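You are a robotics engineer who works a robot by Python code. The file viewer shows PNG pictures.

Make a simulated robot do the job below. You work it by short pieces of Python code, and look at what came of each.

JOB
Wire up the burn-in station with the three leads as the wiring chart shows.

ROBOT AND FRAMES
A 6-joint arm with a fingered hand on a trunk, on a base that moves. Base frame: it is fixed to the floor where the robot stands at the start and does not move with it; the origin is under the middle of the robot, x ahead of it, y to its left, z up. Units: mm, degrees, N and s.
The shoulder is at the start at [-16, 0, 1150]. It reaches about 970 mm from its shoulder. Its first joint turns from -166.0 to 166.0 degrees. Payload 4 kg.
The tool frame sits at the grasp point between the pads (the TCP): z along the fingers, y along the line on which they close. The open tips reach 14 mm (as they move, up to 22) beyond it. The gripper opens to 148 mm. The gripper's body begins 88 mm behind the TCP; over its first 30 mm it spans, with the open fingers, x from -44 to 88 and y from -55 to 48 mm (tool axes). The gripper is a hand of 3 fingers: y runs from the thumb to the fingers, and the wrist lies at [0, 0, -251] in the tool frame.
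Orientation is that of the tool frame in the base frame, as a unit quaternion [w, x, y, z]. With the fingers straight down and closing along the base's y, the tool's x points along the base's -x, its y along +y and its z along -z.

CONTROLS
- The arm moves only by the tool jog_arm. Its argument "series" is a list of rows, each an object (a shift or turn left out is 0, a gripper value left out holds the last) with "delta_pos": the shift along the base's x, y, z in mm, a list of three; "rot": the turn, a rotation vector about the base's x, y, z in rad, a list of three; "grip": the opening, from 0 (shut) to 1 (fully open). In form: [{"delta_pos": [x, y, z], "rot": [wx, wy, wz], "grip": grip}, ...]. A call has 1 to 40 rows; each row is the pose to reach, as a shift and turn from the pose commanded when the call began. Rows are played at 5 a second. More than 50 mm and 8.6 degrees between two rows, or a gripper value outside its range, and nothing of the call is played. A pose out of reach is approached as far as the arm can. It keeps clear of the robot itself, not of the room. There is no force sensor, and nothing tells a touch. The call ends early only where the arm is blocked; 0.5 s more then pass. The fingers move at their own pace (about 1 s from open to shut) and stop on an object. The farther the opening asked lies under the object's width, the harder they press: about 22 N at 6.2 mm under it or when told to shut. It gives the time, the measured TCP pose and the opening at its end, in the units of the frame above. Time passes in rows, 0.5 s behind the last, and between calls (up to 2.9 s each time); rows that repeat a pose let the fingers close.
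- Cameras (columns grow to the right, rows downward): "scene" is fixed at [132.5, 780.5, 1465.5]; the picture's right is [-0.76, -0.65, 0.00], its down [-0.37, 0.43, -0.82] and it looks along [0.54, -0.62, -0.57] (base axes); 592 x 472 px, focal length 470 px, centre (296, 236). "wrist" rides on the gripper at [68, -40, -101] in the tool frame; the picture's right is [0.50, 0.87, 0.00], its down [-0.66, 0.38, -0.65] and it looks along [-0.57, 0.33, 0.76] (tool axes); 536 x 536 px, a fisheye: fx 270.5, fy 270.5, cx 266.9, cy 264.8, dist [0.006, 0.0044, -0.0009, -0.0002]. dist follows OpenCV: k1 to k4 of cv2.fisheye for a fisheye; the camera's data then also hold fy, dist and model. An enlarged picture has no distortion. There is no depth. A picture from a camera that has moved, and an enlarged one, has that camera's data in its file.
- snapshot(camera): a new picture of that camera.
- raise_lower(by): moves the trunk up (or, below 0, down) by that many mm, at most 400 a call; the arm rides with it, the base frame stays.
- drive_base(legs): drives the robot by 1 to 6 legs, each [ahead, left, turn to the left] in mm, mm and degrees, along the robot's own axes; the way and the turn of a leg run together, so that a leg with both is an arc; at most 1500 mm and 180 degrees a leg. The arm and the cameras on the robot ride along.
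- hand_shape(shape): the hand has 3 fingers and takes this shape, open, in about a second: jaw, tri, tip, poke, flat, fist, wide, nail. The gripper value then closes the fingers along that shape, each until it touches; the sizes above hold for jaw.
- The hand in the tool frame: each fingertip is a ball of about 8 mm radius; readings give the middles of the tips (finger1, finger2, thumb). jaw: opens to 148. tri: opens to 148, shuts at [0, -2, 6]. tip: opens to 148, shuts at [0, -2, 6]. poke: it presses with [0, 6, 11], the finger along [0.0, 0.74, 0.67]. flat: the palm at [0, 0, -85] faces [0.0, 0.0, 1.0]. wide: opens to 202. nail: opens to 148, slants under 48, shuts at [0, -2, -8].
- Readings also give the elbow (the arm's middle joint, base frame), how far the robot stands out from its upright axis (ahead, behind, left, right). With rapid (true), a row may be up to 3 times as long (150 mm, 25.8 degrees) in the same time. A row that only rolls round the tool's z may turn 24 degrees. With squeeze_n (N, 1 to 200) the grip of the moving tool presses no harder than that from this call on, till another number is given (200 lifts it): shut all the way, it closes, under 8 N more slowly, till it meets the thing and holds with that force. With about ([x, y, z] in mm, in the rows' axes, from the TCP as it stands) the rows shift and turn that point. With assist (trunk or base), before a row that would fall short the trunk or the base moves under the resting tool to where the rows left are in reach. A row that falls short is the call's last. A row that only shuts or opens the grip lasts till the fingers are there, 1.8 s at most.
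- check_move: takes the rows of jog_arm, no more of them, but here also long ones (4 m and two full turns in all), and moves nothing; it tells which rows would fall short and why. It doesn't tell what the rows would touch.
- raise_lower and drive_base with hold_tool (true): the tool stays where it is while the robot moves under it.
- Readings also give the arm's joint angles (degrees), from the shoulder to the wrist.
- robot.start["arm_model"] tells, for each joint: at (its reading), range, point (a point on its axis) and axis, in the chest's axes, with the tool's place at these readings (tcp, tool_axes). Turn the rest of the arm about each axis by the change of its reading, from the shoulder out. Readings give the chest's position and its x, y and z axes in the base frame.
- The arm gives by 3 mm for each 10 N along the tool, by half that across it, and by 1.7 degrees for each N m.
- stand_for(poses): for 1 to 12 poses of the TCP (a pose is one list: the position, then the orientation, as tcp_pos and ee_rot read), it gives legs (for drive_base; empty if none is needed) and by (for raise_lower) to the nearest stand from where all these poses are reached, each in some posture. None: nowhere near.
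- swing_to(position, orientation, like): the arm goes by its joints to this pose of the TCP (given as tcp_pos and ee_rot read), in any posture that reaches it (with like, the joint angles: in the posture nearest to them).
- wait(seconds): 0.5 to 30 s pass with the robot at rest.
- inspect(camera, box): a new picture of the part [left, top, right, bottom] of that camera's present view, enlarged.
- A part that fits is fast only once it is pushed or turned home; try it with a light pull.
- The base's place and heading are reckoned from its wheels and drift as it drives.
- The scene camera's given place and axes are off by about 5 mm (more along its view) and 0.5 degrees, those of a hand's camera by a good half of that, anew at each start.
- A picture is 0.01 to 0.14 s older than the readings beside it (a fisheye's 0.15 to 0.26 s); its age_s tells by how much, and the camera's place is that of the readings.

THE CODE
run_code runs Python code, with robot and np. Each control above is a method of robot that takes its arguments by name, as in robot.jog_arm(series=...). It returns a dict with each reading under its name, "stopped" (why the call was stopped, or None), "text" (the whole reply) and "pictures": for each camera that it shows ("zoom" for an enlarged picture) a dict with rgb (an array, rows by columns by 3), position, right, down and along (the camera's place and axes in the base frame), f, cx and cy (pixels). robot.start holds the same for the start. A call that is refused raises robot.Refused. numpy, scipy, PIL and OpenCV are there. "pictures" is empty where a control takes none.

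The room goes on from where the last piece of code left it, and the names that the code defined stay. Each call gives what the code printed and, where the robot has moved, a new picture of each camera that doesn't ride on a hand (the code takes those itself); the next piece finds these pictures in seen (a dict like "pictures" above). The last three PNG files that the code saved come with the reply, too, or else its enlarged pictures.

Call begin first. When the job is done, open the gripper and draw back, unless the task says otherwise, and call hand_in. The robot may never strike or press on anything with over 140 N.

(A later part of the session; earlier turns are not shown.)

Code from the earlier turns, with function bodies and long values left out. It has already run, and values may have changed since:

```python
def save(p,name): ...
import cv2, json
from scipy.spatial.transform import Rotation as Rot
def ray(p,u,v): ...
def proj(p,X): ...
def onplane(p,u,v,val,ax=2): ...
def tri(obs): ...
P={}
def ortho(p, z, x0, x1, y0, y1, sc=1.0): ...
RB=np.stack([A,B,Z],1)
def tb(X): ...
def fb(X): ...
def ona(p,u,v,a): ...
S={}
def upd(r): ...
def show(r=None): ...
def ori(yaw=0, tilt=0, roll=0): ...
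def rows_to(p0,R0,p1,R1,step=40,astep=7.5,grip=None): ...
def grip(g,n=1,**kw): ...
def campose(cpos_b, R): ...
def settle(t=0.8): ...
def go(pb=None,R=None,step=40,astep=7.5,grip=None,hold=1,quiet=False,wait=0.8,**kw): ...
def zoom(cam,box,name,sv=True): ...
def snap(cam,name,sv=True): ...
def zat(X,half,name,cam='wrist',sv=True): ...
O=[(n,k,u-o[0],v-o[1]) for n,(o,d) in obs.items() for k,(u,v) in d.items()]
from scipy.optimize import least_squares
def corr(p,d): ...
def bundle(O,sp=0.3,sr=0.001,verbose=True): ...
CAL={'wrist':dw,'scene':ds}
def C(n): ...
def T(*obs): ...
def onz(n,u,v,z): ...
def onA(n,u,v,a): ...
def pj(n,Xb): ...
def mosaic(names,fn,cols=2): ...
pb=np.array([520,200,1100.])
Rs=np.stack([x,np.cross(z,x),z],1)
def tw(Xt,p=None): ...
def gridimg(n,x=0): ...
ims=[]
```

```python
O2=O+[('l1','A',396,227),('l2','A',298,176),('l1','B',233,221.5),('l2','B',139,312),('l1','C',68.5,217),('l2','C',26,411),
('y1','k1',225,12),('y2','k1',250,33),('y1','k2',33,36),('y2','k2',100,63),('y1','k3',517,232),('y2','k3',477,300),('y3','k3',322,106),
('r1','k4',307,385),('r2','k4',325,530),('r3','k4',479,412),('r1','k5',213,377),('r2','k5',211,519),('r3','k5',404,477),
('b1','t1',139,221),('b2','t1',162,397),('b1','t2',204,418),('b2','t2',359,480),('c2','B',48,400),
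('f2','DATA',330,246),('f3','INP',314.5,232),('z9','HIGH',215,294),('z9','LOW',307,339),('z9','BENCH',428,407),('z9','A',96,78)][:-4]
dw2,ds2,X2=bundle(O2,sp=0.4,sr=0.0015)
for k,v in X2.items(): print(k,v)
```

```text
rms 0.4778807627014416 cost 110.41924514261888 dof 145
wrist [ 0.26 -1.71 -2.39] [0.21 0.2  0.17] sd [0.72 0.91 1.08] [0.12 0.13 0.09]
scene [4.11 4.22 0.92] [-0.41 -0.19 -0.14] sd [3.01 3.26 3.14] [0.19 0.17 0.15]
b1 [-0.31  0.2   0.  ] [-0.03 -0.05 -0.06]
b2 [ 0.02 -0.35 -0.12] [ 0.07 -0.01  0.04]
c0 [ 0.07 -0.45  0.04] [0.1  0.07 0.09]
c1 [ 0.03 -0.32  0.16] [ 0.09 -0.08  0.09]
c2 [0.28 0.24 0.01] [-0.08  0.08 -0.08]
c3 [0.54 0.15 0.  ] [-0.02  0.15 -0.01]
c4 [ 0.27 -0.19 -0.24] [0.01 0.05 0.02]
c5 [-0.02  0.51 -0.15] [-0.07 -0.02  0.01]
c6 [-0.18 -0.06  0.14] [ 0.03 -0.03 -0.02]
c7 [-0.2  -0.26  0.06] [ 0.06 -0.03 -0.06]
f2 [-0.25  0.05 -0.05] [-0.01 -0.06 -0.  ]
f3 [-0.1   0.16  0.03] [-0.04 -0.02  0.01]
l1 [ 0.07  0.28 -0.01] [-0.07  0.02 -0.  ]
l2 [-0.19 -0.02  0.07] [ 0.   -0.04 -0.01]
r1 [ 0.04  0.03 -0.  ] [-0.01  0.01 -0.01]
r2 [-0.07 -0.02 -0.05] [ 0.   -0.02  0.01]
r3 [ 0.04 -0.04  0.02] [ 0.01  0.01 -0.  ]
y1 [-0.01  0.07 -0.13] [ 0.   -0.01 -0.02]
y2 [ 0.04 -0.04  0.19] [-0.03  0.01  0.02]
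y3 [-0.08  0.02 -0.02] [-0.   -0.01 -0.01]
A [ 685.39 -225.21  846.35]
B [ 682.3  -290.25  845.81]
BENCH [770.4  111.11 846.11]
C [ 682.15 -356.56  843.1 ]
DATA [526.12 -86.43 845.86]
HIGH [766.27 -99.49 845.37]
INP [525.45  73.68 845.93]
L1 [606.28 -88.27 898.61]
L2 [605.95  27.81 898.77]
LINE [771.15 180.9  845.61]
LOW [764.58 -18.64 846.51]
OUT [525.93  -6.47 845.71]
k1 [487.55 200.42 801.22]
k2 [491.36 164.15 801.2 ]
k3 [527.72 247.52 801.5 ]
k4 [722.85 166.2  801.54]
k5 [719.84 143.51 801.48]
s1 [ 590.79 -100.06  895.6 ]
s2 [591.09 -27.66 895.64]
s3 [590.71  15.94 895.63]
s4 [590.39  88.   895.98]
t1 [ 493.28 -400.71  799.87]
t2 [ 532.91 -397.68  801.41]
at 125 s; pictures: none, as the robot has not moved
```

```python
def blob(n,uv,rad=14,dark=True):
    im=np.asarray(P[n]['rgb']).astype(float).mean(2); u,v=uv
    for it in range(4):
        yy,xx=np.mgrid[0:im.shape[0],0:im.shape[1]]; m=(xx-u)**2+(yy-v)**2<rad**2
        vals=im[m]; lo,hi=np.percentile(vals,3),np.percentile(vals,90)
        w=np.clip(((hi+lo)/2-im)/((hi-lo)*0.3)+.5,0,1)*m
        u,v=(w*xx).sum()/w.sum(),(w*yy).sum()/w.sum()
    return np.array([u,v])
go([520,-290,960],ori(-30),wait=1.2)
SK={'A':[685,-225,846],'B':[683,-290.5,846],'C':[682,-357,846]}
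moves=[[0,0,0],[1,0,0],[0,1,0],[-1,0,0],[0,-1,0],[0,0,2],[0,0,-2],[10,0,0],[-10,0,0],[0,10,0],[0,-10,0]]
for i,m in enumerate(moves):
    r=upd(robot.jog_arm(series=[{'delta_pos':fb(m).tolist()}]*2)); settle(1.0)
    n='t%d'%i; zat([685,-290,860],70,n,sv=False)
    out=[]
    for k,Xs in SK.items():
        uv=blob(n,pj(n,Xs),18); out.append(onA(n,*uv,Xs[0])[1:])
    print(m,tb(S['p']),np.degrees(Rot.from_matrix(S['R']@ori(-30).T).as_rotvec()),S['r']['robot x, y, heading'],np.array(out).ravel())
```

```text
t 128.0 tcp(b) [ 520.95 -289.61  959.6 ] x [-0.86  0.5  -0.  ] z [ 0.01  0.   -1.  ] w 146.8 stop None J [28.2, 31.3, 0.0, 98.5, 4.3, 44.9, -90.8]
[0, 0, 0] [ 521.08 -289.54  959.6 ] [ 0.31 -0.27 -0.14] [81.9, -26.5, 16.2] [-224.99  845.78 -289.95  844.7  -355.88  842.64]
[1, 0, 0] [ 520.5  -288.65  960.7 ] [ 0.31 -0.27 -0.14] [81.9, -26.5, 16.2] [-225.09  846.64 -289.85  845.69 -355.57  843.77]
[0, 1, 0] [ 520.68 -288.39  959.6 ] [ 0.31 -0.27 -0.14] [81.9, -26.5, 16.2] [-225.78  846.11 -290.81  844.99 -356.84  842.91]
[-1, 0, 0] [ 520.68 -288.39  959.6 ] [ 0.31 -0.27 -0.14] [81.9, -26.5, 16.2] [-225.79  846.1  -290.82  844.98 -356.86  842.9 ]
[0, -1, 0] [ 519.95 -289.85  958.8 ] [ 0.31 -0.27 -0.14] [81.9, -26.5, 16.2] [-224.62  846.37 -289.43  845.37 -355.2   843.41]
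[0, 0, 2] [ 520.5  -290.11  961.1 ] [ 0.31 -0.27 -0.14] [81.9, -26.5, 16.2] [-225.27  846.13 -290.02  845.02 -355.75  842.94]
[0, 0, -2] [ 520.75 -289.97  959.2 ] [ 0.31 -0.27 -0.14] [81.9, -26.5, 16.2] [-225.2   845.35 -290.38  844.31 -356.52  842.31]
[10, 0, 0] [ 529.45 -290.8   960.4 ] [ 0.21 -0.14 -0.14] [81.9, -26.5, 16.2] [-225.42  847.01 -289.87  845.9  -355.3   843.81]
[-10, 0, 0] [ 519.72 -289.57  959.2 ] [ 0.21 -0.14 -0.01] [81.9, -26.5, 16.2] [-224.15  844.87 -289.29  843.73 -355.42  841.61]
[0, 10, 0] [ 520.67 -279.34  960.  ] [ 0.21 -0.14 -0.01] [81.9, -26.5, 16.2] [-225.87  846.49 -290.79  845.3  -356.75  843.13]
[0, -10, 0] [ 520.77 -289.15  959.6 ] [ 0.21 -0.14 -0.01] [81.9, -26.5, 16.2] [-225.57  846.4  -290.42  845.2  -356.3   843.03]
at 145 s; pictures: scene, 240_zoom.png, 244_zoom.png, 248_zoom.png
```

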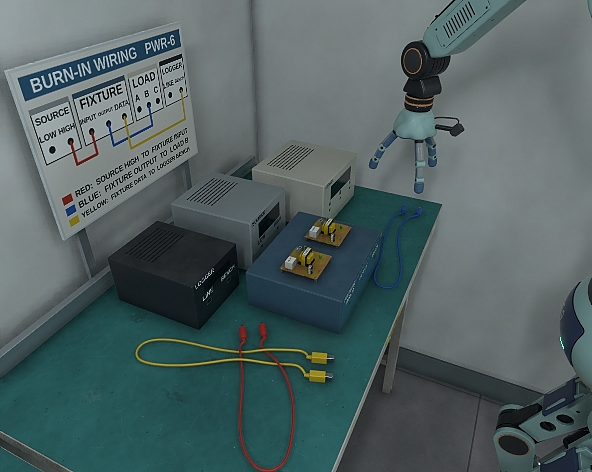

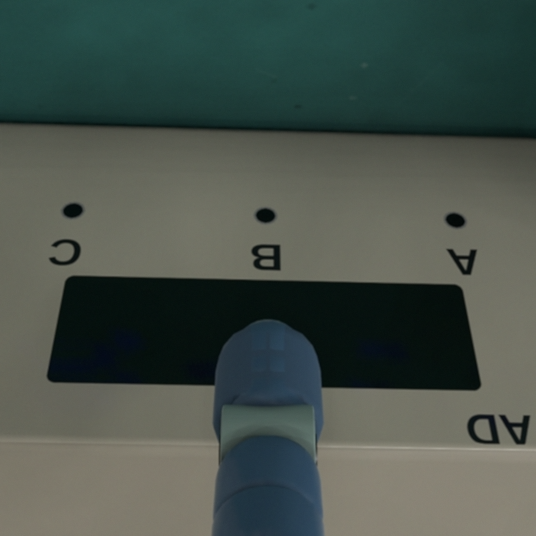

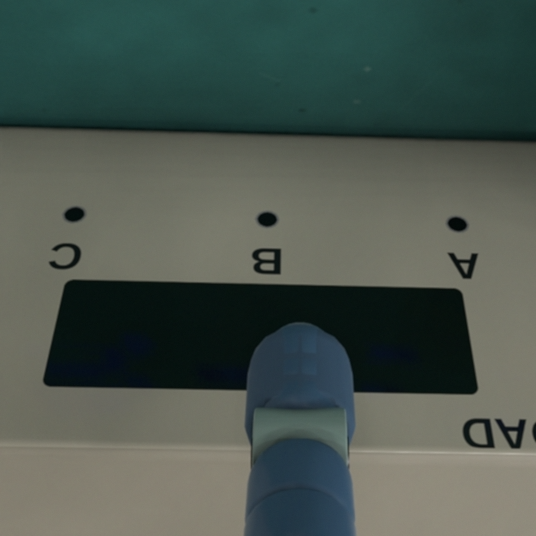

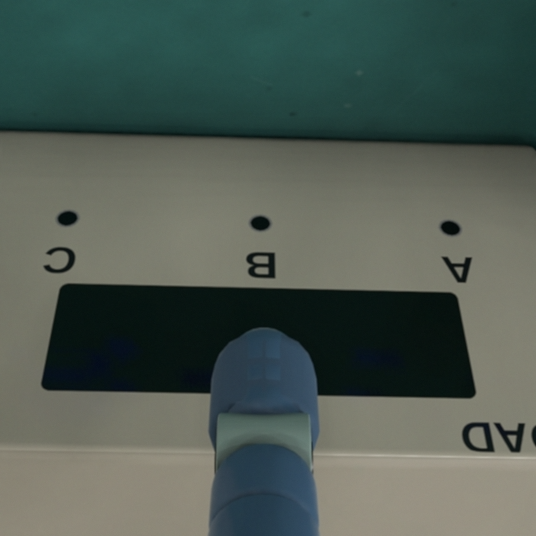

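```python
CAL['wrist']=dw2; CAL['scene']=ds2
# ---- commanded pose tracking
S['cp']=fb([520.5,-289.6,959.7]); S['cR']=Rot.from_rotvec(np.radians([.26,-.2,-.1])).as_matrix()@ori(-30)
def resync(): S['cp']=S['p'].copy(); S['cR']=S['R'].copy()
def blend(k=0.3):
    S['cp']=S['cp']+k*(S['p']-S['cp']); w=Rot.from_matrix(S['R']@S['cR'].T).as_rotvec(); S['cR']=Rot.from_rotvec(k*w).as_matrix()@S['cR']
def show(r=None):
    r=r or S['r']; Rb=RB.T@S['R']
    print('t',r['clock'],'tcp',tb(S['p']),'err',tb(S['p']-S['cp']),'rot err',np.degrees(RB.T@Rot.from_matrix(S['R']@S['cR'].T).as_rotvec()),'y',Rb[:,1],'z',Rb[:,2],'w',r['width'],'stop',r['stopped'],'J',r['joint angles'])
def go(pb=None,R=None,step=40,astep=7.5,grip=None,hold=1,quiet=False,wait=0.8,k=0.3,**kw):
    p1=S['cp'] if pb is None else fb(pb); R1=S['cR'] if R is None else R
    rows=rows_to(S['cp'],S['cR'],p1,R1,step,astep,grip); rows+=[rows[-1]]*hold
    assert len(rows)<=40,len(rows)
    r=upd(robot.jog_arm(series=rows,**kw)); st=r['stopped']; txt=r['text']
    S['cp']=np.array(p1,float); S['cR']=R1
    if wait: r=settle(wait); r['stopped']=st
    if not quiet or st: show()
    if st: print(txt); resync()
    elif k and wait: blend(k)
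    return r
def rel(d,R=None,**kw):
    kw.setdefault('k',0); return go(tb(S['cp'])+np.array(d,float),R,**kw)
# ---- mount: camera in tool frame
Ms=[];ps=[]
for n,p in P.items():
    if p.get('cam')=='wrist' and 'tp' in p:
        Ms.append(p['tR'].T@np.stack([p['right'],p['down'],p['along']],1)); ps.append(p['tR'].T@(p['position']-p['tp']))
U,_,Vt=np.linalg.svd(np.mean(Ms,0)); MN=U@Vt; PN=np.mean(ps,0); print(PN,np.std(ps,0),MN)
def CT(n):
    # corrected wrist camera expressed in the tool frame
    p=dict(P[n]); p['position']=PN; p['right'],p['down'],p['along']=MN[:,0],MN[:,1],MN[:,2]; return corr(p,CAL['wrist'])
def CB(n):
    p=C(n); q=dict(p)
    for k in ['position','right','down','along']: q[k]=RB.T@p[k]
    return q
def projv(p,X):
    d=X-p['position']; z=d@p['along']
    return np.stack([p['cx']+p['f']*(d@p['right'])/z,p['cy']+p['f']*(d@p['down'])/z],-1)
# ---- plug models: local x = axis toward the tip, origin at the body's front face
ang=np.linspace(0,2*np.pi,48,endpoint=False)
def rev(prof): return np.array([[x,r*np.cos(a),r*np.sin(a)] for x,r in prof for a in ang])
def round_model(R=6.75,L=30,Lt=8.5,rt=2.8,tp=4,dr=1.3,Lr=8):
    body=rev([(0,R-1.4),(-.4,R-.45),(-1.4,R),(-L+tp,R),(-L+.5,R-dr),(-L,R-dr-.6)])
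    tip=rev([(0,rt),(Lt-2.0,rt),(Lt-.7,rt-.7),(Lt,rt-1.8)])
    relief=rev([(-L,3.8),(-L-Lr,2.6)])
    return [body,tip,relief]
def pose_m(x): # x: pos(3), yaw,pitch,roll (rad) in the frame used
    return x[:3],Rot.from_euler('ZYX',x[3:6]).as_matrix()
from scipy.spatial import ConvexHull
def hulls(p,parts,t,R):
    out=[]
    for V in parts:
        uv=projv(p,V@R.T+t); out.append(uv[ConvexHull(uv).vertices])
    return out
def sdist(h,q):
    e=np.roll(h,-1,0)-h; L=np.linalg.norm(e,axis=1); ok=L>1e-6; n=np.stack([e[ok,1],-e[ok,0]],1)/L[ok,None]
    return ((q[:,None,:]-h[ok][None])*n[None]).sum(-1).max(1)
def overlay(n,p,parts,t,R,pts=None,im=None):
    im=np.asarray(P[n]['rgb']).astype(np.uint8).copy() if im is None else im
    for h in hulls(p,parts,t,R): cv2.polylines(im,[(h*16).astype(np.int32)],True,(255,255,255),1,cv2.LINE_AA,4)
    if pts is not None:
        for q in pts: cv2.circle(im,(int(round(q[0])),int(round(q[1]))),1,(255,0,255),-1)
    return im
def score(n,col):
    im=cv2.GaussianBlur(np.asarray(P[n]['rgb']).astype(np.float32),(0,0),0.8); r,g,b=im[...,0],im[...,1],im[...,2]
    if col=='blue': return (b-1.55*g)/(b+g+12)*2
    if col=='red': return (r-1.3*g)/(r+g+12)
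    if col=='yellow': return (r-1.6*b)/(r+b+12)
from scipy.ndimage import map_coordinates
def isfinger(n):
    im=cv2.GaussianBlur(np.asarray(P[n]['rgb']).astype(np.float32),(0,0),1.5); r,g,b=im[...,0],im[...,1],im[...,2]
    return ((b>1.17*g)&(b<1.75*g)&(g>r))|((r>75)&(g>1.12*r)&(b>1.05*r))
def edgepts(n,p,parts,t,R,col,rng=10,use=(0,2),nof=True):
    sc=score(n,col); H=hulls(p,parts,t,R); out=[]; fm=isfinger(n).astype(np.float32); lin=np.asarray(P[n]['rgb']).astype(np.float32); lin=cv2.GaussianBlur(lin,(0,0),0.7)
    for k in use:
        h=H[k]; hh=np.vstack([h,h[:1]]); s=np.concatenate([[0],np.cumsum(np.linalg.norm(np.diff(hh,axis=0),axis=1))])
        ss=np.arange(0,s[-1],5.); f=lambda z:np.stack([np.interp(z%s[-1],s,hh[:,0]),np.interp(z%s[-1],s,hh[:,1])],1)
        q=f(ss); e=f(ss+2)-f(ss-2); e/=np.linalg.norm(e,axis=1)[:,None]; nn=np.stack([e[:,1],-e[:,0]],1)
        ok=np.ones(len(q),bool)
        for j in range(len(H)):
            if j!=k: ok&=sdist(H[j],q)>5
        d=np.arange(-rng-7,rng+7.01,.5)
        for qi,ni in zip(q[ok],nn[ok]):
            L=qi+d[:,None]*ni
            if L.min()<1 or L[:,0].max()>sc.shape[1]-2 or L[:,1].max()>sc.shape[0]-2: continue
            v=map_coordinates(sc,[L[:,1],L[:,0]],order=1); c=np.where((v[:-1]>0)&(v[1:]<=0))[0]; c=c[(c>=14)&(c<len(d)-15)]
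            if len(c)==0: continue
            i=c[np.argmin(abs(d[c]))]
            if v[i-10]<0.03 or v[i+10]>-0.05: continue
            if nof and map_coordinates(fm,[L[i+10:i+15,1],L[i+10:i+15,0]],order=0).mean()>0.3: continue
            cs=np.stack([map_coordinates(lin[...,ch],[L[i-10:i+11,1],L[i-10:i+11,0]],order=1) for ch in range(3)],1)
            w=cs[:3].mean(0)-cs[-3:].mean(0); w-=w.mean(); a=cs@w; a=(a-a[-3:].mean())/(a[:3].mean()-a[-3:].mean()+1e-9)
            dd=d[i-10]-.25+np.clip(a,0,1).sum()*.5
            out.append((k,*(qi+dd*ni)))
    return np.array(out).reshape(-1,3)
def fit(views,mk,x0,col,free=(0,1,2,3,4),m0=(),prior=None,extra=(),rngs=(25,12,6,4),use=(0,2),nof=True,mprior=None):
    # views: list of (name,cam); extra: (view index, part, u, v) hand-picked silhouette points
    x=np.array(x0,float); m=np.array(m0,float); free=list(free)
    for rng in rngs:
        E=[edgepts(n,p,mk(*m),*pose_m(x),col,rng,use,nof) for n,p in views]
        for vi,k,u,v in extra: E[vi]=np.vstack([E[vi]]+[[k,u,v]]*3)
        def res(y):
            xx=x.copy(); xx[free]=y[:len(free)]; parts=mk(*y[len(free):]); r=[]
            for (n,p),e in zip(views,E):
                H=hulls(p,parts,*pose_m(xx))
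                for k in range(len(parts)):
                    q=e[e[:,0]==k,1:]
                    if len(q): r.append(sdist(H[k],q)*(0.4 if k==2 else 1))
            if prior: r.append(np.array([(xx[i]-v)/s for i,(v,s) in prior.items()]))
            if len(m): r.append((y[len(free):]-np.array(m0))/(1.0 if mprior is None else np.array(mprior)))
            return np.concatenate(r)
        s=least_squares(res,np.concatenate([x[free],m]),loss='soft_l1',f_scale=0.7,x_scale='jac',diff_step=None)
        x[free]=s.x[:len(free)]; m=s.x[len(free):]
    sd=np.sqrt(np.diag(np.linalg.pinv(s.jac.T@s.jac)))
    ims=[overlay(n,p,mk(*m),*pose_m(x),e[:,1:]) for (n,p),e in zip(views,E)]
    print('fit pos',x[:3],'ypr',np.degrees(x[3:]),'m',m,'n',[len(e) for e in E],'mad',round(float(np.median(abs(s.fun))),2),'sd',sd[:len(free)]*np.array([1,1,1,57.3,57.3,57.3])[free])
    return x,m,ims
ims=[]
for n,x0 in [('b1',[490.7,-387.5,808.2,-1.52,0,0]),('b2',[493,-385,808.2,-1.52,0,0]),('b1',[528,-384,808.2,-1.52,0,0]),('b2',[530,-382,808.2,-1.52,0,0])]:
    x,m,im=fit([(n,CB(n))],lambda R,L,tp,dr,Lr:round_model(R,L,tp=tp,dr=dr,Lr=Lr),x0,'blue',free=(0,1,3),m0=(6.75,30,4,1.3,8)); ims+=im
mosaic(ims,'m1.png')
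```

```text
[  68.29  -39.87 -101.53] [0.77 0.85 0.84] [[ 0.5  -0.65 -0.57]
 [ 0.87  0.38  0.33]
 [ 0.   -0.65  0.76]]
fit pos [ 490.44 -387.2   808.2 ] ypr [-86.74   0.     0.  ] m [ 6.41 28.01  3.79  0.96  8.55] n [81] mad 0.09 sd [0.05 0.1  0.17]
fit pos [ 493.37 -387.04  808.2 ] ypr [-86.45   0.     0.  ] m [ 6.41 28.06  3.99  1.04  8.44] n [86] mad 0.11 sd [0.05 0.12 0.15]
fit pos [ 529.1  -385.02  808.2 ] ypr [-86.86   0.     0.  ] m [ 6.36 28.71  4.19  1.27  7.85] n [72] mad 0.13 sd [0.06 0.12 0.22]
fit pos [ 531.85 -384.81  808.2 ] ypr [-86.62   0.     0.  ] m [ 6.37 28.22  3.91  0.99  8.38] n [80] mad 0.11 sd [0.05 0.14 0.17]
at 145 s; pictures: m1.png
```

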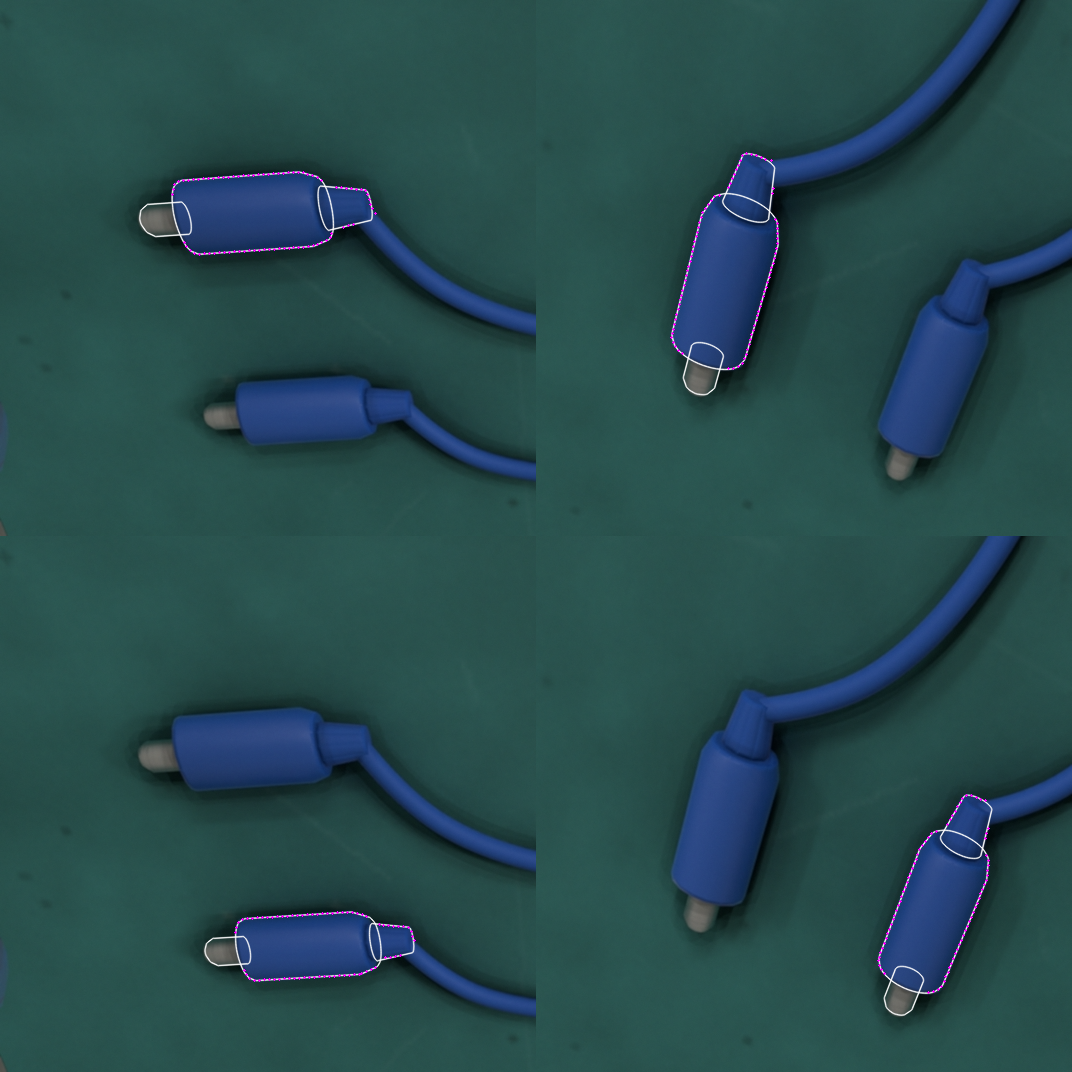

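```python
BLUE=round_model(6.4,28.1,8.5,2.8,3.95,1.0,8.4)
def u2(yaw): return np.array([np.cos(yaw),np.sin(yaw),0])
def hori(yawdeg,tilt=0,roll=0):
    # tool y along heading yawdeg (bench); tilt>0 leans the hand back (nose direction of tool y goes up); roll about heading
    R0=np.array([[0,1,0],[1,0,0],[0,0,-1.]])
    return RB@Rot.from_euler('z',yawdeg,degrees=True).as_matrix()@Rot.from_euler('x',roll,degrees=True).as_matrix()@Rot.from_euler('y',-tilt,degrees=True).as_matrix()@R0
upd(robot.hand_shape(shape='tip')); grip(27/148,2)
xp=np.array([530.5,-385,808,np.radians(-86.7),0,0])
g=xp[:3]-30.4*u2(xp[3])
go([g[0],g[1],900],hori(-86.7),wait=1.0)
go([g[0],g[1],845],wait=1.0)
zat(xp[:3]-14*u2(xp[3]),70,'g1')
print(S['r']['fingertips'])
```

```text
t 153.5 tcp [ 528.68 -354.45  900.2 ] err [-0.07  0.2   0.2 ] rot err [ 0.1  -0.13 -0.07] y [ 0.06 -1.   -0.  ] z [ 0.  0. -1.] w 28.2 stop None J [33.3, 42.2, 0.0, 89.6, 4.9, 43.3, 50.3]
t 155.3 tcp [ 529.16 -353.86  844.9 ] err [ 0.41  0.79 -0.1 ] rot err [ 0.07 -0.09 -0.05] y [ 0.06 -1.   -0.  ] z [ 0.  0. -1.] w 28.2 stop None J [32.9, 48.1, 0.0, 89.0, 5.4, 38.0, 50.0]
[[19.2, 11.1, 5.9], [-19.8, 11.0, 5.9], [0.9, -21.8, 4.9]]
at 155 s; pictures: scene, g1.png
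```

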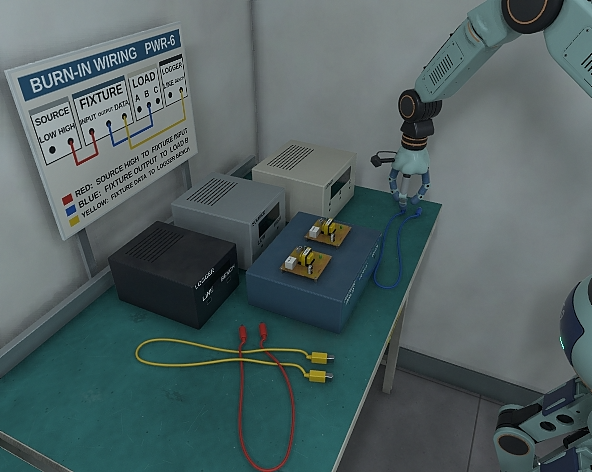

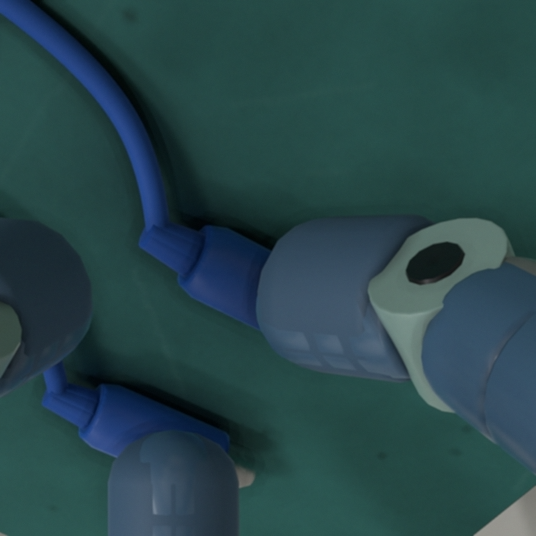

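```python
x,m,im=fit([('g1',CB('g1'))],lambda:BLUE,xp,'blue',free=(0,1,3),rngs=(30,15,6,4)); ims=im
xg=x.copy()
x,m,im=fit([('g1',CB('g1'))],lambda:BLUE,xg,'blue',free=(0,1,2,3),rngs=(6,4)); ims+=im
for n in ['b1','b2']:
    x,m,im=fit([(n,CB(n)),('g1',CB('g1'))],lambda:BLUE,xg,'blue',free=(0,1,2,3),rngs=(25,15,15,10))
ims+=im
mosaic(ims,'m1.png')
```

```text
fit pos [ 532.85 -385.04  808.  ] ypr [-86.55   0.     0.  ] m [] n [48] mad 0.11 sd [0.16 0.14 0.43]
fit pos [ 533.16 -384.91  808.59] ypr [-86.46   0.     0.  ] m [] n [47] mad 0.08 sd [0.43 0.23 0.76 0.45]
fit pos [ 530.65 -386.15  803.93] ypr [-87.01   0.     0.  ] m [] n [72, 50] mad 0.34 sd [0.07 0.12 0.08 0.22]
fit pos [ 531.92 -385.6   806.26] ypr [-86.69   0.     0.  ] m [] n [80, 49] mad 0.23 sd [0.05 0.09 0.1  0.17]
at 155 s; pictures: m1.png
```

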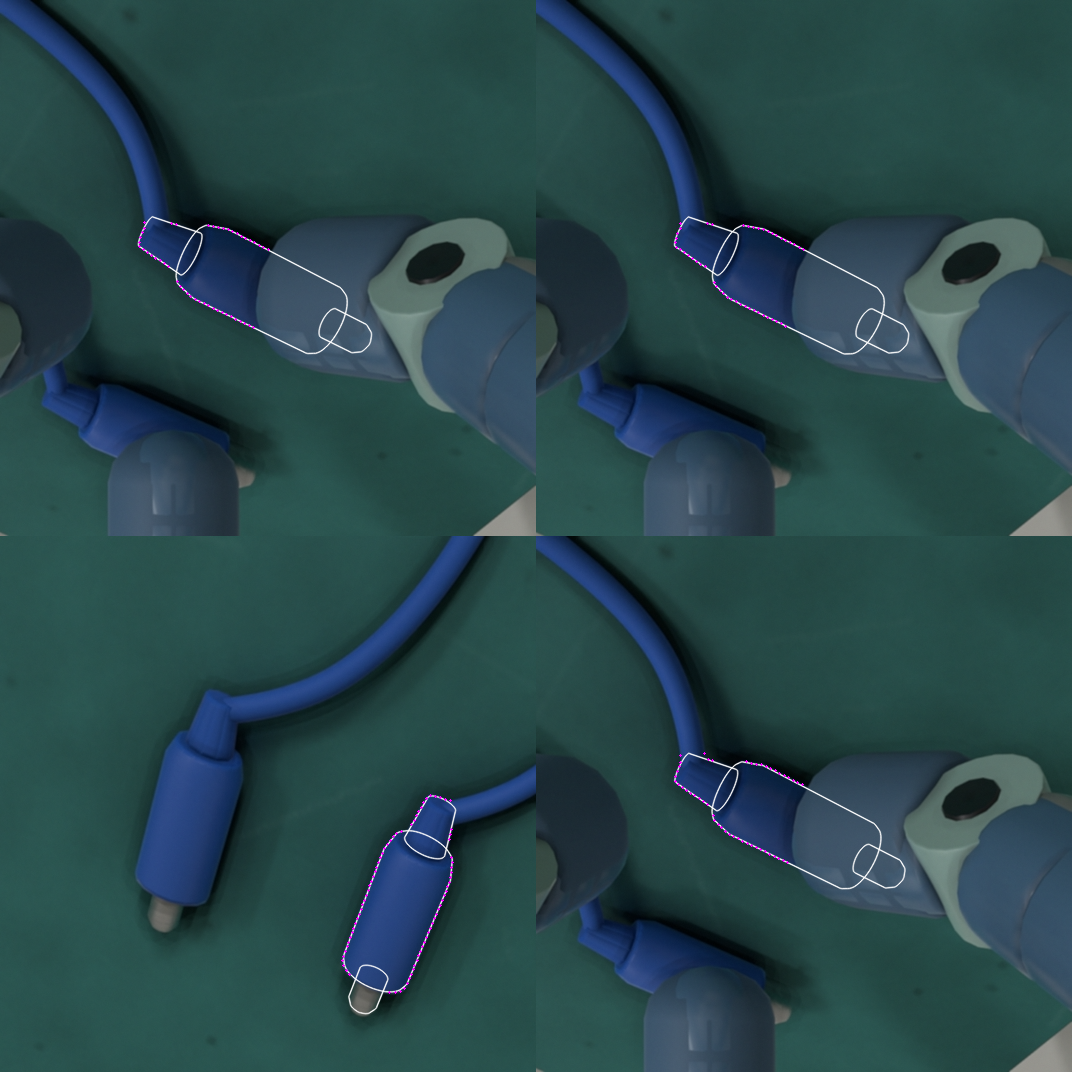

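```python
xp=np.array([532,-385.4,807.5,np.radians(-86.6),0,0]); g=xp[:3]-30.4*u2(xp[3])
go([g[0],g[1],826],step=8,wait=.8,k=0)
def intool(n,x0,model,col,free=(0,1,2,3,4),rngs=(20,10,5,4),**kw):
    # frame H: x = tool y (nose), y = tool x, z = -tool z
    return fit([(n,CH(n))],lambda:model,x0,col,free=free,rngs=rngs,**kw)
HM=np.array([[0,1,0],[1,0,0],[0,0,-1.]])
def CH(n):
    p=CT(n); q=dict(p)
    for k in ['position','right','down','along']: q[k]=HM@p[k]
    return q
def handzoom(name,half=60,c=(15,0,-6)):
    p=snap('wrist',name+'_full',False); q=CH(name+'_full'); u,v=proj(q,np.array(c,float))
    return zoom('wrist',[u-half,v-half,u+half,v+half],name,False)
ims=[]
for z in [826,820,817,815.5,814,812.5]:
    go([g[0],g[1],z],step=3,wait=.6,k=0)
    handzoom('g2',70); print(S['r']['fingertips'])
    x,m,im=intool('g2',[30.4,0,807.5-z,0,0,0],BLUE,'blue',free=(0,1,2,3)); ims+=im
    if z<820 and x[2]>807.5-z+20: break
mosaic([ims[0],ims[2],ims[4],ims[5]],'m1.png')
```

```text
t 157.1 tcp [ 531.27 -356.65  826.8 ] err [ 1.08 -1.6   0.8 ] rot err [ 0.05 -0.06 -0.04] y [ 0.06 -1.   -0.  ] z [ 0.  0. -1.] w 28.2 stop None J [32.8, 50.3, 0.0, 88.1, 5.6, 36.6, 49.9]
t 158.1 tcp [ 531.27 -356.65  826.8 ] err [ 1.08 -1.6   0.8 ] rot err [ 0.05 -0.06 -0.04] y [ 0.06 -1.   -0.  ] z [ 0.  0. -1.] w 28.2 stop None J [32.8, 50.3, 0.0, 88.1, 5.6, 36.6, 49.9]
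[[19.2, 11.1, 5.9], [-19.8, 11.0, 5.9], [0.9, -21.8, 4.9]]
fit pos [ 28.58   1.3  -17.63] ypr [0.26 0.   0.  ] m [] n [64] mad 0.18 sd [0.26 0.36 0.53 0.21]
t 159.5 tcp [ 531.27 -355.2   820.  ] err [ 1.08 -0.15  0.  ] rot err [ 0.05 -0.06 -0.04] y [ 0.06 -1.   -0.  ] z [ 0.  0. -1.] w 28.2 stop None J [32.8, 51.0, 0.0, 87.9, 5.7, 36.1, 49.8]
[[19.2, 11.1, 5.9], [-19.8, 11.0, 5.9], [0.9, -21.8, 4.9]]
fit pos [ 28.48   1.47 -11.49] ypr [0.37 0.   0.  ] m [] n [68] mad 0.19 sd [0.23 0.26 0.38 0.19]
t 160.7 tcp [ 530.46 -354.76  817.2 ] err [0.27 0.29 0.2 ] rot err [ 0.05 -0.06 -0.04] y [ 0.06 -1.   -0.  ] z [ 0.  0. -1.] w 28.2 stop None J [32.8, 51.3, 0.0, 87.9, 5.7, 35.9, 49.8]
[[19.2, 11.1, 5.9], [-19.8, 11.0, 5.9], [0.9, -21.8, 4.9]]
fit pos [28.56  1.42 -9.07] ypr [0.34 0.   0.  ] m [] n [72] mad 0.2 sd [0.21 0.24 0.34 0.19]
t 161.8 tcp [ 529.54 -355.43  815.1 ] err [-0.65 -0.38 -0.4 ] rot err [ 0.05 -0.06 -0.04] y [ 0.06 -1.   -0.  ] z [ 0.  0. -1.] w 28.2 stop None J [32.8, 51.5, 0.0, 87.8, 5.7, 35.8, 49.8]
[[19.2, 11.1, 5.9], [-19.8, 11.0, 5.9], [0.9, -21.8, 4.9]]
fit pos [28.63  1.43 -7.59] ypr [0.31 0.   0.  ] m [] n [74] mad 0.18 sd [0.2  0.23 0.33 0.19]
t 162.9 tcp [ 528.88 -355.55  814.9 ] err [-1.31 -0.5   0.9 ] rot err [ 0.05 -0.06 -0.04] y [ 0.06 -1.   -0.  ] z [ 0.  0. -1.] w 27.8 stop None J [32.8, 51.7, 0.0, 87.7, 5.7, 35.8, 49.8]
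[[19.2, 11.1, 5.9], [-19.8, 11.0, 5.9], [0.9, -21.8, 4.9]]
fit pos [28.55  1.62 -6.46] ypr [0.31 0.   0.  ] m [] n [75] mad 0.19 sd [0.21 0.22 0.32 0.18]
t 164.1 tcp [ 528.54 -355.66  814.9 ] err [-1.66 -0.61  2.4 ] rot err [-0.05  0.06 -0.04] y [ 0.06 -1.    0.  ] z [ 0.  0. -1.] w 27.8 stop None J [32.7, 51.7, 0.0, 87.7, 5.5, 35.8, 50.1]
[[19.2, 11.1, 5.9], [-18.2, 9.9, 6.2], [0.0, -21.1, 6.3]]
fit pos [28.51  1.93 -6.6 ] ypr [0.49 0.   0.  ] m [] n [72] mad 0.2 sd [0.23 0.25 0.36 0.19]
at 164 s; pictures: scene, m1.png
```

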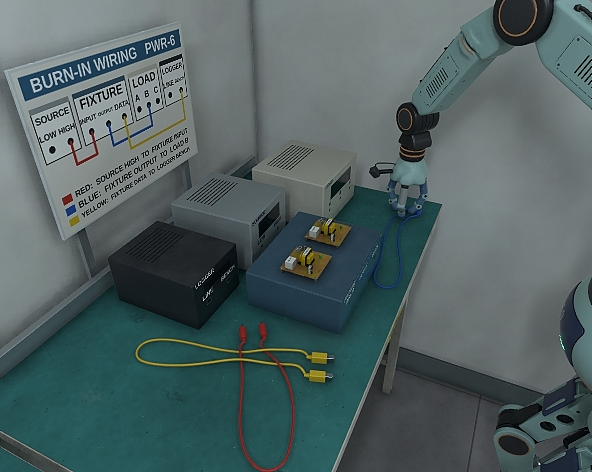

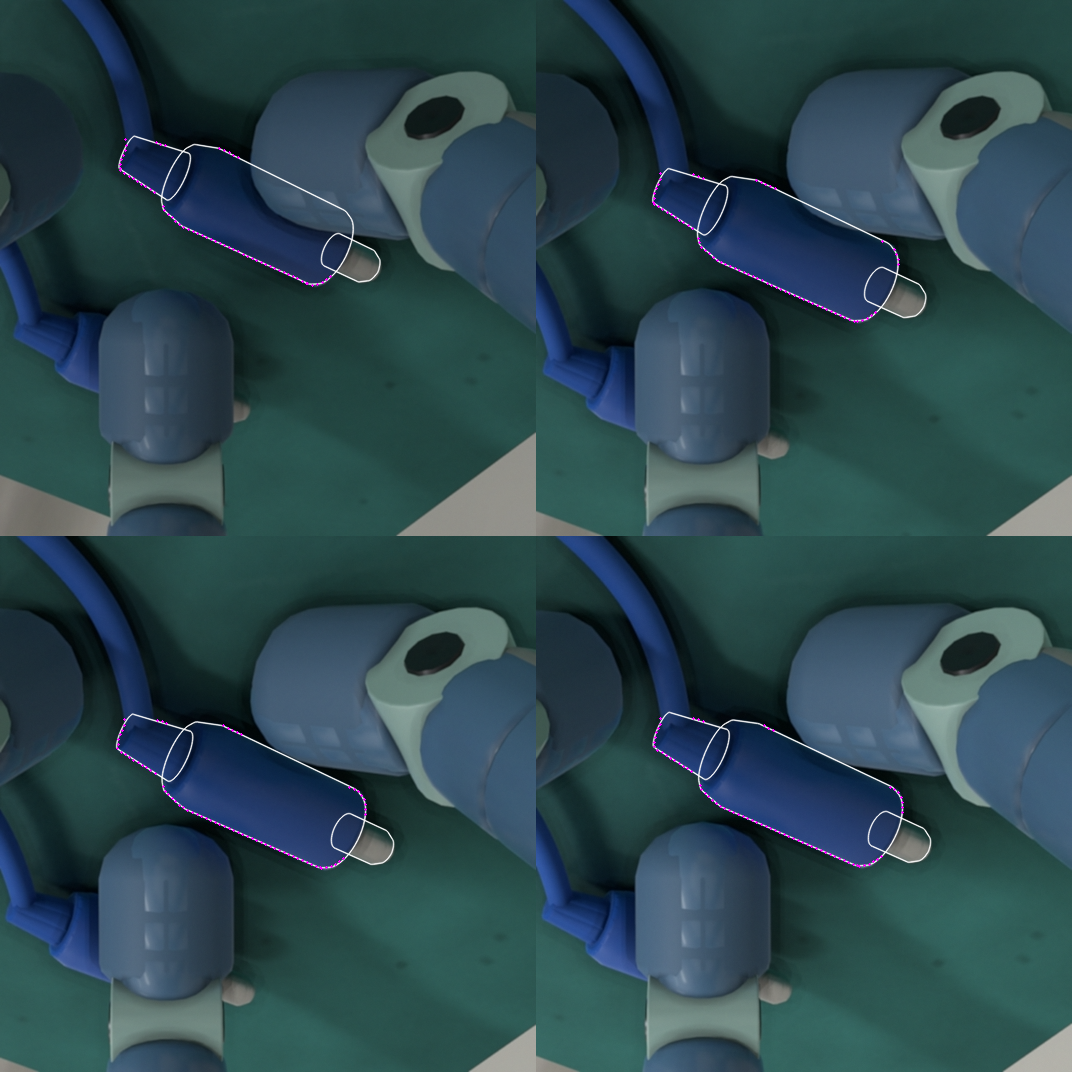

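```python
def hrel(d,R=None,**kw):
    # shift in hand frame H (x nose, y = tool x, z up)
    return rel(RB.T@S['cR']@HM@np.array(d,float),R,**kw)
rel([0,0,3],wait=0.3)
hrel([-1.6,1.4,0],wait=0.3); rel([0,0,-0.8])
ims=[]
xh=np.array([30,0,-6.7,0,0,0])
for w in [22,17,13,10]:
    r=grip(w/148,2); r=settle(.5); print(w,r['width'],r['fingertips'])
    handzoom('g2',60); xh,m,im=intool('g2',xh,BLUE,'blue'); ims+=im
mosaic(ims,'m1.png')
```

```text
Traceback (most recent call last):
  File "code27", line 5, in <module>
    rel([0,0,3],wait=0.3)
    ~~~^^^^^^^^^^^^^^^^^^
  File "code23", line 23, in rel
    kw.setdefault('k',0); return go(tb(S['cp'])+np.array(d,float),R,**kw)
                                 ~~^^^^^^^^^^^^^^^^^^^^^^^^^^^^^^^^^^^^^^
  File "code23", line 17, in go
    if wait: r=settle(wait); r['stopped']=st
               ~~~~~~^^^^^^
  File "code13", line 4, in settle
    return upd(robot.wait(seconds=t))
               ~~~~~~~~~~^^^^^^^^^^^
Refused: 0.3 is not a number from 0.5 to 30
at 165 s; pictures: scene
```

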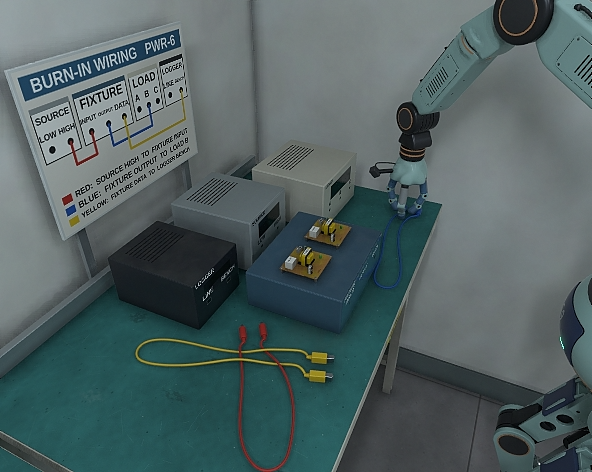

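```python
print(tb(S['cp']))
hrel([-1.6,1.4,0],wait=0.5); rel([0,0,-0.8])
ims=[]
xh=np.array([30,0,-6.7,0,0,0])
for w in [22,17,13,10]:
    r=grip(w/148,2); r=settle(.5); print(w,r['width'],r['fingertips'])
    handzoom('g2',60); xh,m,im=intool('g2',xh,BLUE,'blue'); ims+=im
mosaic(ims,'m1.png')
```

```text
[ 530.2  -355.05  815.5 ]
t 166.1 tcp [ 530.89 -354.36  816.2 ] err [-0.61 -0.98  0.7 ] rot err [ 0.05 -0.06 -0.04] y [ 0.06 -1.   -0.  ] z [ 0.  0. -1.] w 27.9 stop None J [32.6, 51.6, 0.0, 87.6, 5.7, 35.8, 50.0]
t 167.4 tcp [ 530.48 -354.35  814.2 ] err [-1.03 -0.97 -0.5 ] rot err [ 0.05 -0.06 -0.04] y [ 0.06 -1.   -0.  ] z [ 0.  0. -1.] w 28.3 stop None J [32.6, 51.7, 0.0, 87.6, 5.6, 35.8, 50.0]
22 21.6 [[16.0, 9.6, 6.6], [-17.2, 9.0, 5.8], [0.1, -19.5, 6.1]]
fit pos [30.04  0.69 -6.51] ypr [-1.75  1.81  0.  ] m [] n [66] mad 0.18 sd [0.45 0.32 0.44 1.14 1.81]
17 16.8 [[14.0, 8.0, 5.6], [-13.3, 7.4, 6.1], [0.5, -16.1, 5.9]]
fit pos [37.61  0.95 -7.72] ypr [ 2.43 -1.49  0.  ] m [] n [58] mad 0.16 sd [0.6  0.4  0.56 1.76 2.5 ]
13 12.0 [[10.5, 4.8, 5.1], [-9.6, 4.8, 4.6], [0.2, -12.5, 5.0]]
fit pos [ 41.57  -3.48 -14.28] ypr [ 4.44 -4.06  0.  ] m [] n [39] mad 0.19 sd [121.72 119.64 169.47  26.78  36.76]
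10 10.4 [[9.7, 3.3, 5.1], [-10.8, 2.9, 4.4], [-0.4, -9.7, 4.6]]
fit pos [ 40.1   -2.2  -12.61] ypr [ 4.31 -4.2   0.  ] m [] n [40] mad 0.2 sd [1.47 1.47 2.09 2.92 3.92]
at 174 s; pictures: scene, m1.png
```

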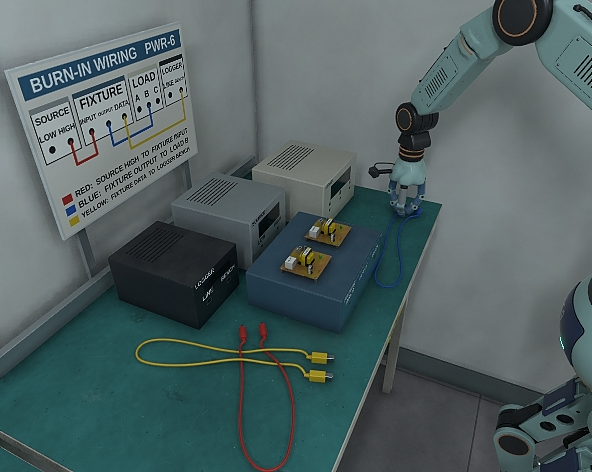

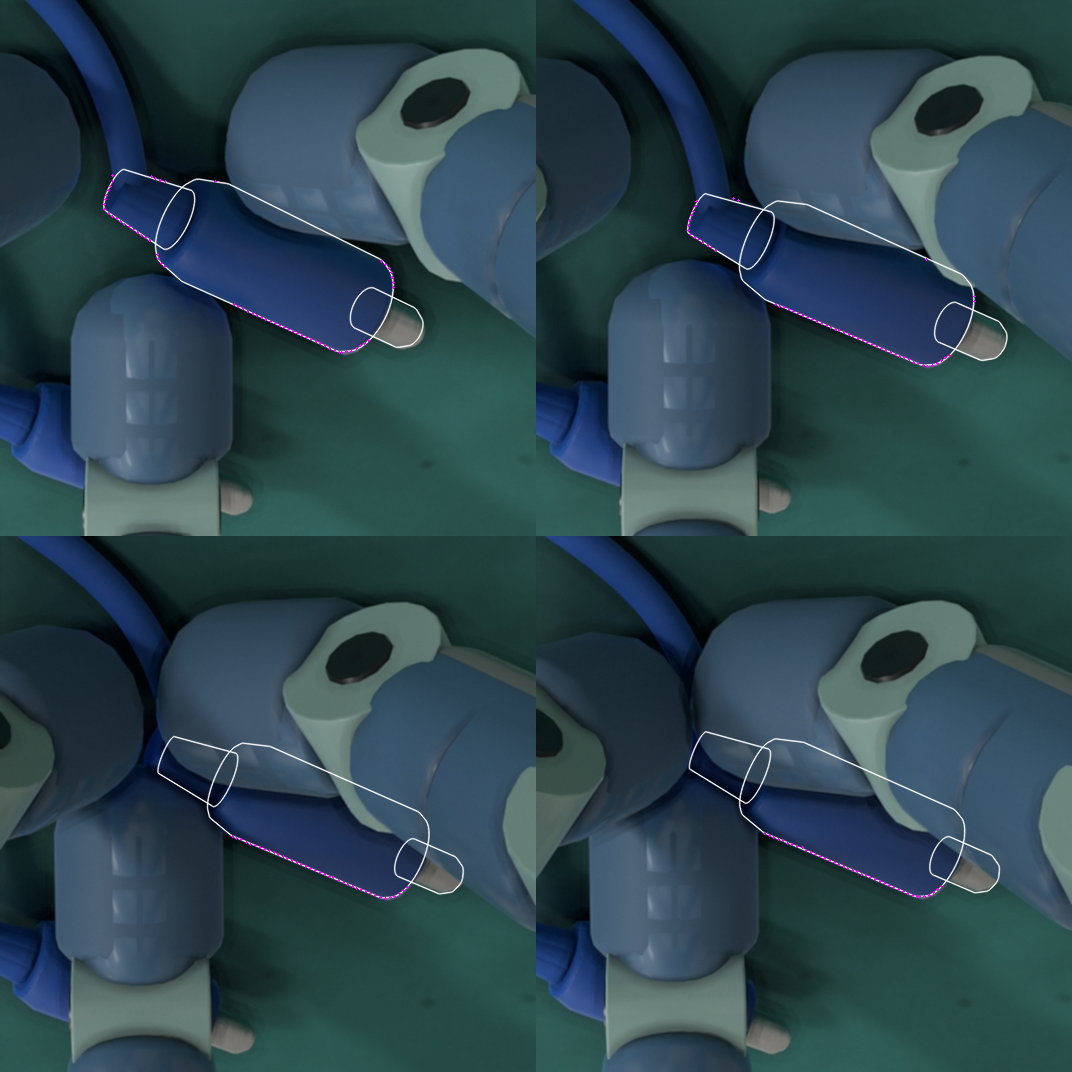

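```python
grip(30/148,2); settle(.5)
handzoom('g2',60); xh,m,im=intool('g2',[38,0,-6.7,0.05,0,0],BLUE,'blue',free=(0,1,2,3)); ims=im
rel([0,0,1.5],wait=.5)
hrel([xh[0]-24,xh[1]-(xh[0]-24)*np.tan(xh[3])*0-14*np.tan(xh[3]),0],wait=.5); rel([0,0,-1.3])
handzoom('g2',60); xh,m,im=intool('g2',[24,0,-6.7,0.05,0,0],BLUE,'blue',free=(0,1,2,3)); ims+=im
for w in [24,20]:
    r=grip(w/148,2,squeeze_n=10); r=settle(.5); print(w,r['width'],r['fingertips'])
    handzoom('g2',60); xh,m,im=intool('g2',xh,BLUE,'blue'); ims+=im
mosaic(ims,'m1.png')
```

```text
fit pos [37.81  1.89 -7.34] ypr [2.12 0.   0.  ] m [] n [99] mad 0.19 sd [0.15 0.14 0.22 0.15]
t 177.8 tcp [ 532.26 -353.92  814.2 ] err [ 0.76 -0.55 -2.  ] rot err [ 0.05 -0.06 -0.04] y [ 0.06 -1.   -0.  ] z [ 0.  0. -1.] w 31.2 stop None J [32.6, 51.5, 0.0, 87.7, 5.7, 35.8, 50.0]
t 179.2 tcp [ 533.24 -366.48  815.9 ] err [-0.42  0.61 -0.29] rot err [ 0.05 -0.06 -0.04] y [ 0.06 -1.   -0.  ] z [ 0.  0. -1.] w 31.2 stop None J [33.6, 52.6, 0.0, 85.2, 5.6, 37.3, 49.1]
t 180.8 tcp [ 534.53 -367.78  815.4 ] err [ 0.87 -0.7   0.51] rot err [ 0.05 -0.06 -0.04] y [ 0.06 -1.   -0.  ] z [ 0.  0. -1.] w 30.2 stop None J [33.6, 52.7, 0.0, 85.2, 5.6, 37.2, 49.1]
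fit pos [23.76  0.73 -6.92] ypr [1.93 0.   0.  ] m [] n [111] mad 0.15 sd [0.11 0.14 0.19 0.13]
24 23.2 [[16.7, 9.9, 6.4], [-16.8, 10.3, 6.2], [0.3, -20.1, 6.3]]
fit pos [26.74  0.87 -7.12] ypr [0.92 0.58 0.  ] m [] n [82] mad 0.13 sd [0.17 0.16 0.22 0.83 1.32]
20 17.7 [[12.3, 6.8, 5.1], [-12.7, 7.9, 4.9], [0.4, -15.3, 3.7]]
fit pos [28.4   1.02 -7.31] ypr [-0.22  0.74  0.  ] m [] n [52] mad 0.24 sd [0.45 0.31 0.43 1.44 2.26]
at 184 s; pictures: scene, m1.png
```

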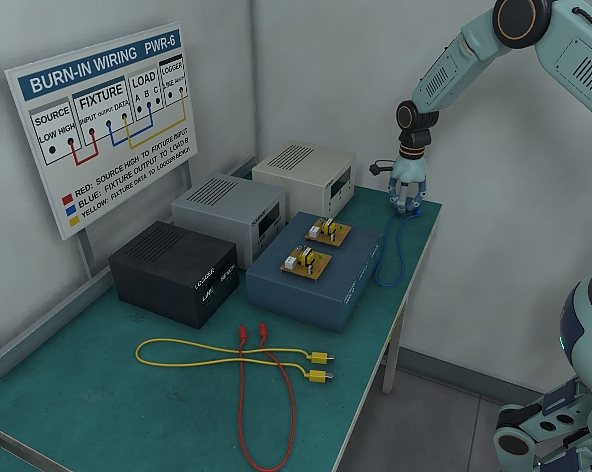

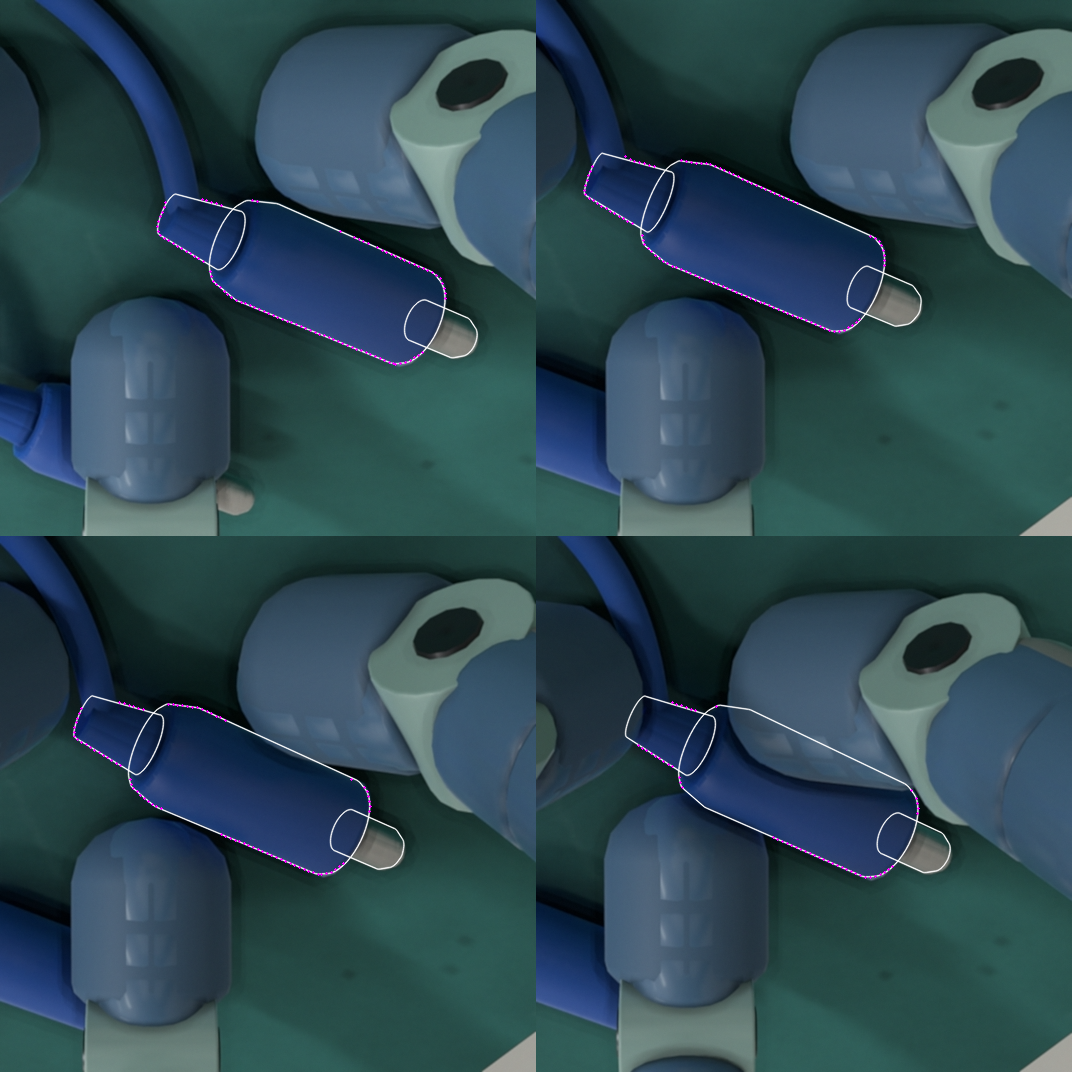

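```python
ims=[]
for dz in [4,10]:
    r=rel([0,0,dz],step=3); print(r['fingertips'])
    handzoom('g2',60); xh,m,im=intool('g2',xh,BLUE,'blue'); ims+=im
zat(tb(S['p'])+[0,-10,0],25,'s1','scene',False)
mosaic(ims+['s1'],'m1.png')
```

```text
t 186.0 tcp [ 533.72 -367.34  817.8 ] err [ 0.06 -0.26 -1.09] rot err [ 0.05 -0.06 -0.04] y [ 0.06 -1.   -0.  ] z [ 0.  0. -1.] w 19.0 stop None J [33.6, 52.3, 0.0, 85.4, 5.6, 37.5, 49.1]
[[15.3, 9.2, 5.7], [-15.8, 8.4, 5.9], [0.5, -17.5, 6.1]]
fit pos [ 28.4    0.76 -10.51] ypr [0.07 0.15 0.  ] m [] n [83] mad 0.19 sd [0.2  0.18 0.25 0.88 1.41]
t 188.0 tcp [ 532.69 -366.94  829.1 ] err [-0.97  0.14  0.21] rot err [ 0.05 -0.06 -0.04] y [ 0.06 -1.   -0.  ] z [ 0.  0. -1.] w 19.0 stop None J [33.7, 51.2, 0.0, 85.7, 5.5, 38.2, 49.2]
[[15.3, 9.2, 5.7], [-15.8, 8.4, 5.9], [0.5, -17.5, 6.1]]
Traceback (most recent call last):
  File "code30", line 5, in <module>
    handzoom('g2',60); xh,m,im=intool('g2',xh,BLUE,'blue'); ims+=im
                               ~~~~~~^^^^^^^^^^^^^^^^^^^^^
  File "code26", line 6, in intool
    return fit([(n,CH(n))],lambda:model,x0,col,free=free,rngs=rngs,**kw)
  File "code23", line 113, in fit
    s=least_squares(res,np.concatenate([x[free],m]),loss='soft_l1',f_scale=0.7,x_scale='jac',diff_step=None)
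  File "code23", line 112, in res
    return np.concatenate(r)
           ~~~~~~~~~~~~~~^^^
ValueError: need at least one array to concatenate
at 188 s; pictures: scene, 333_zoom.png, 337_zoom.png
```

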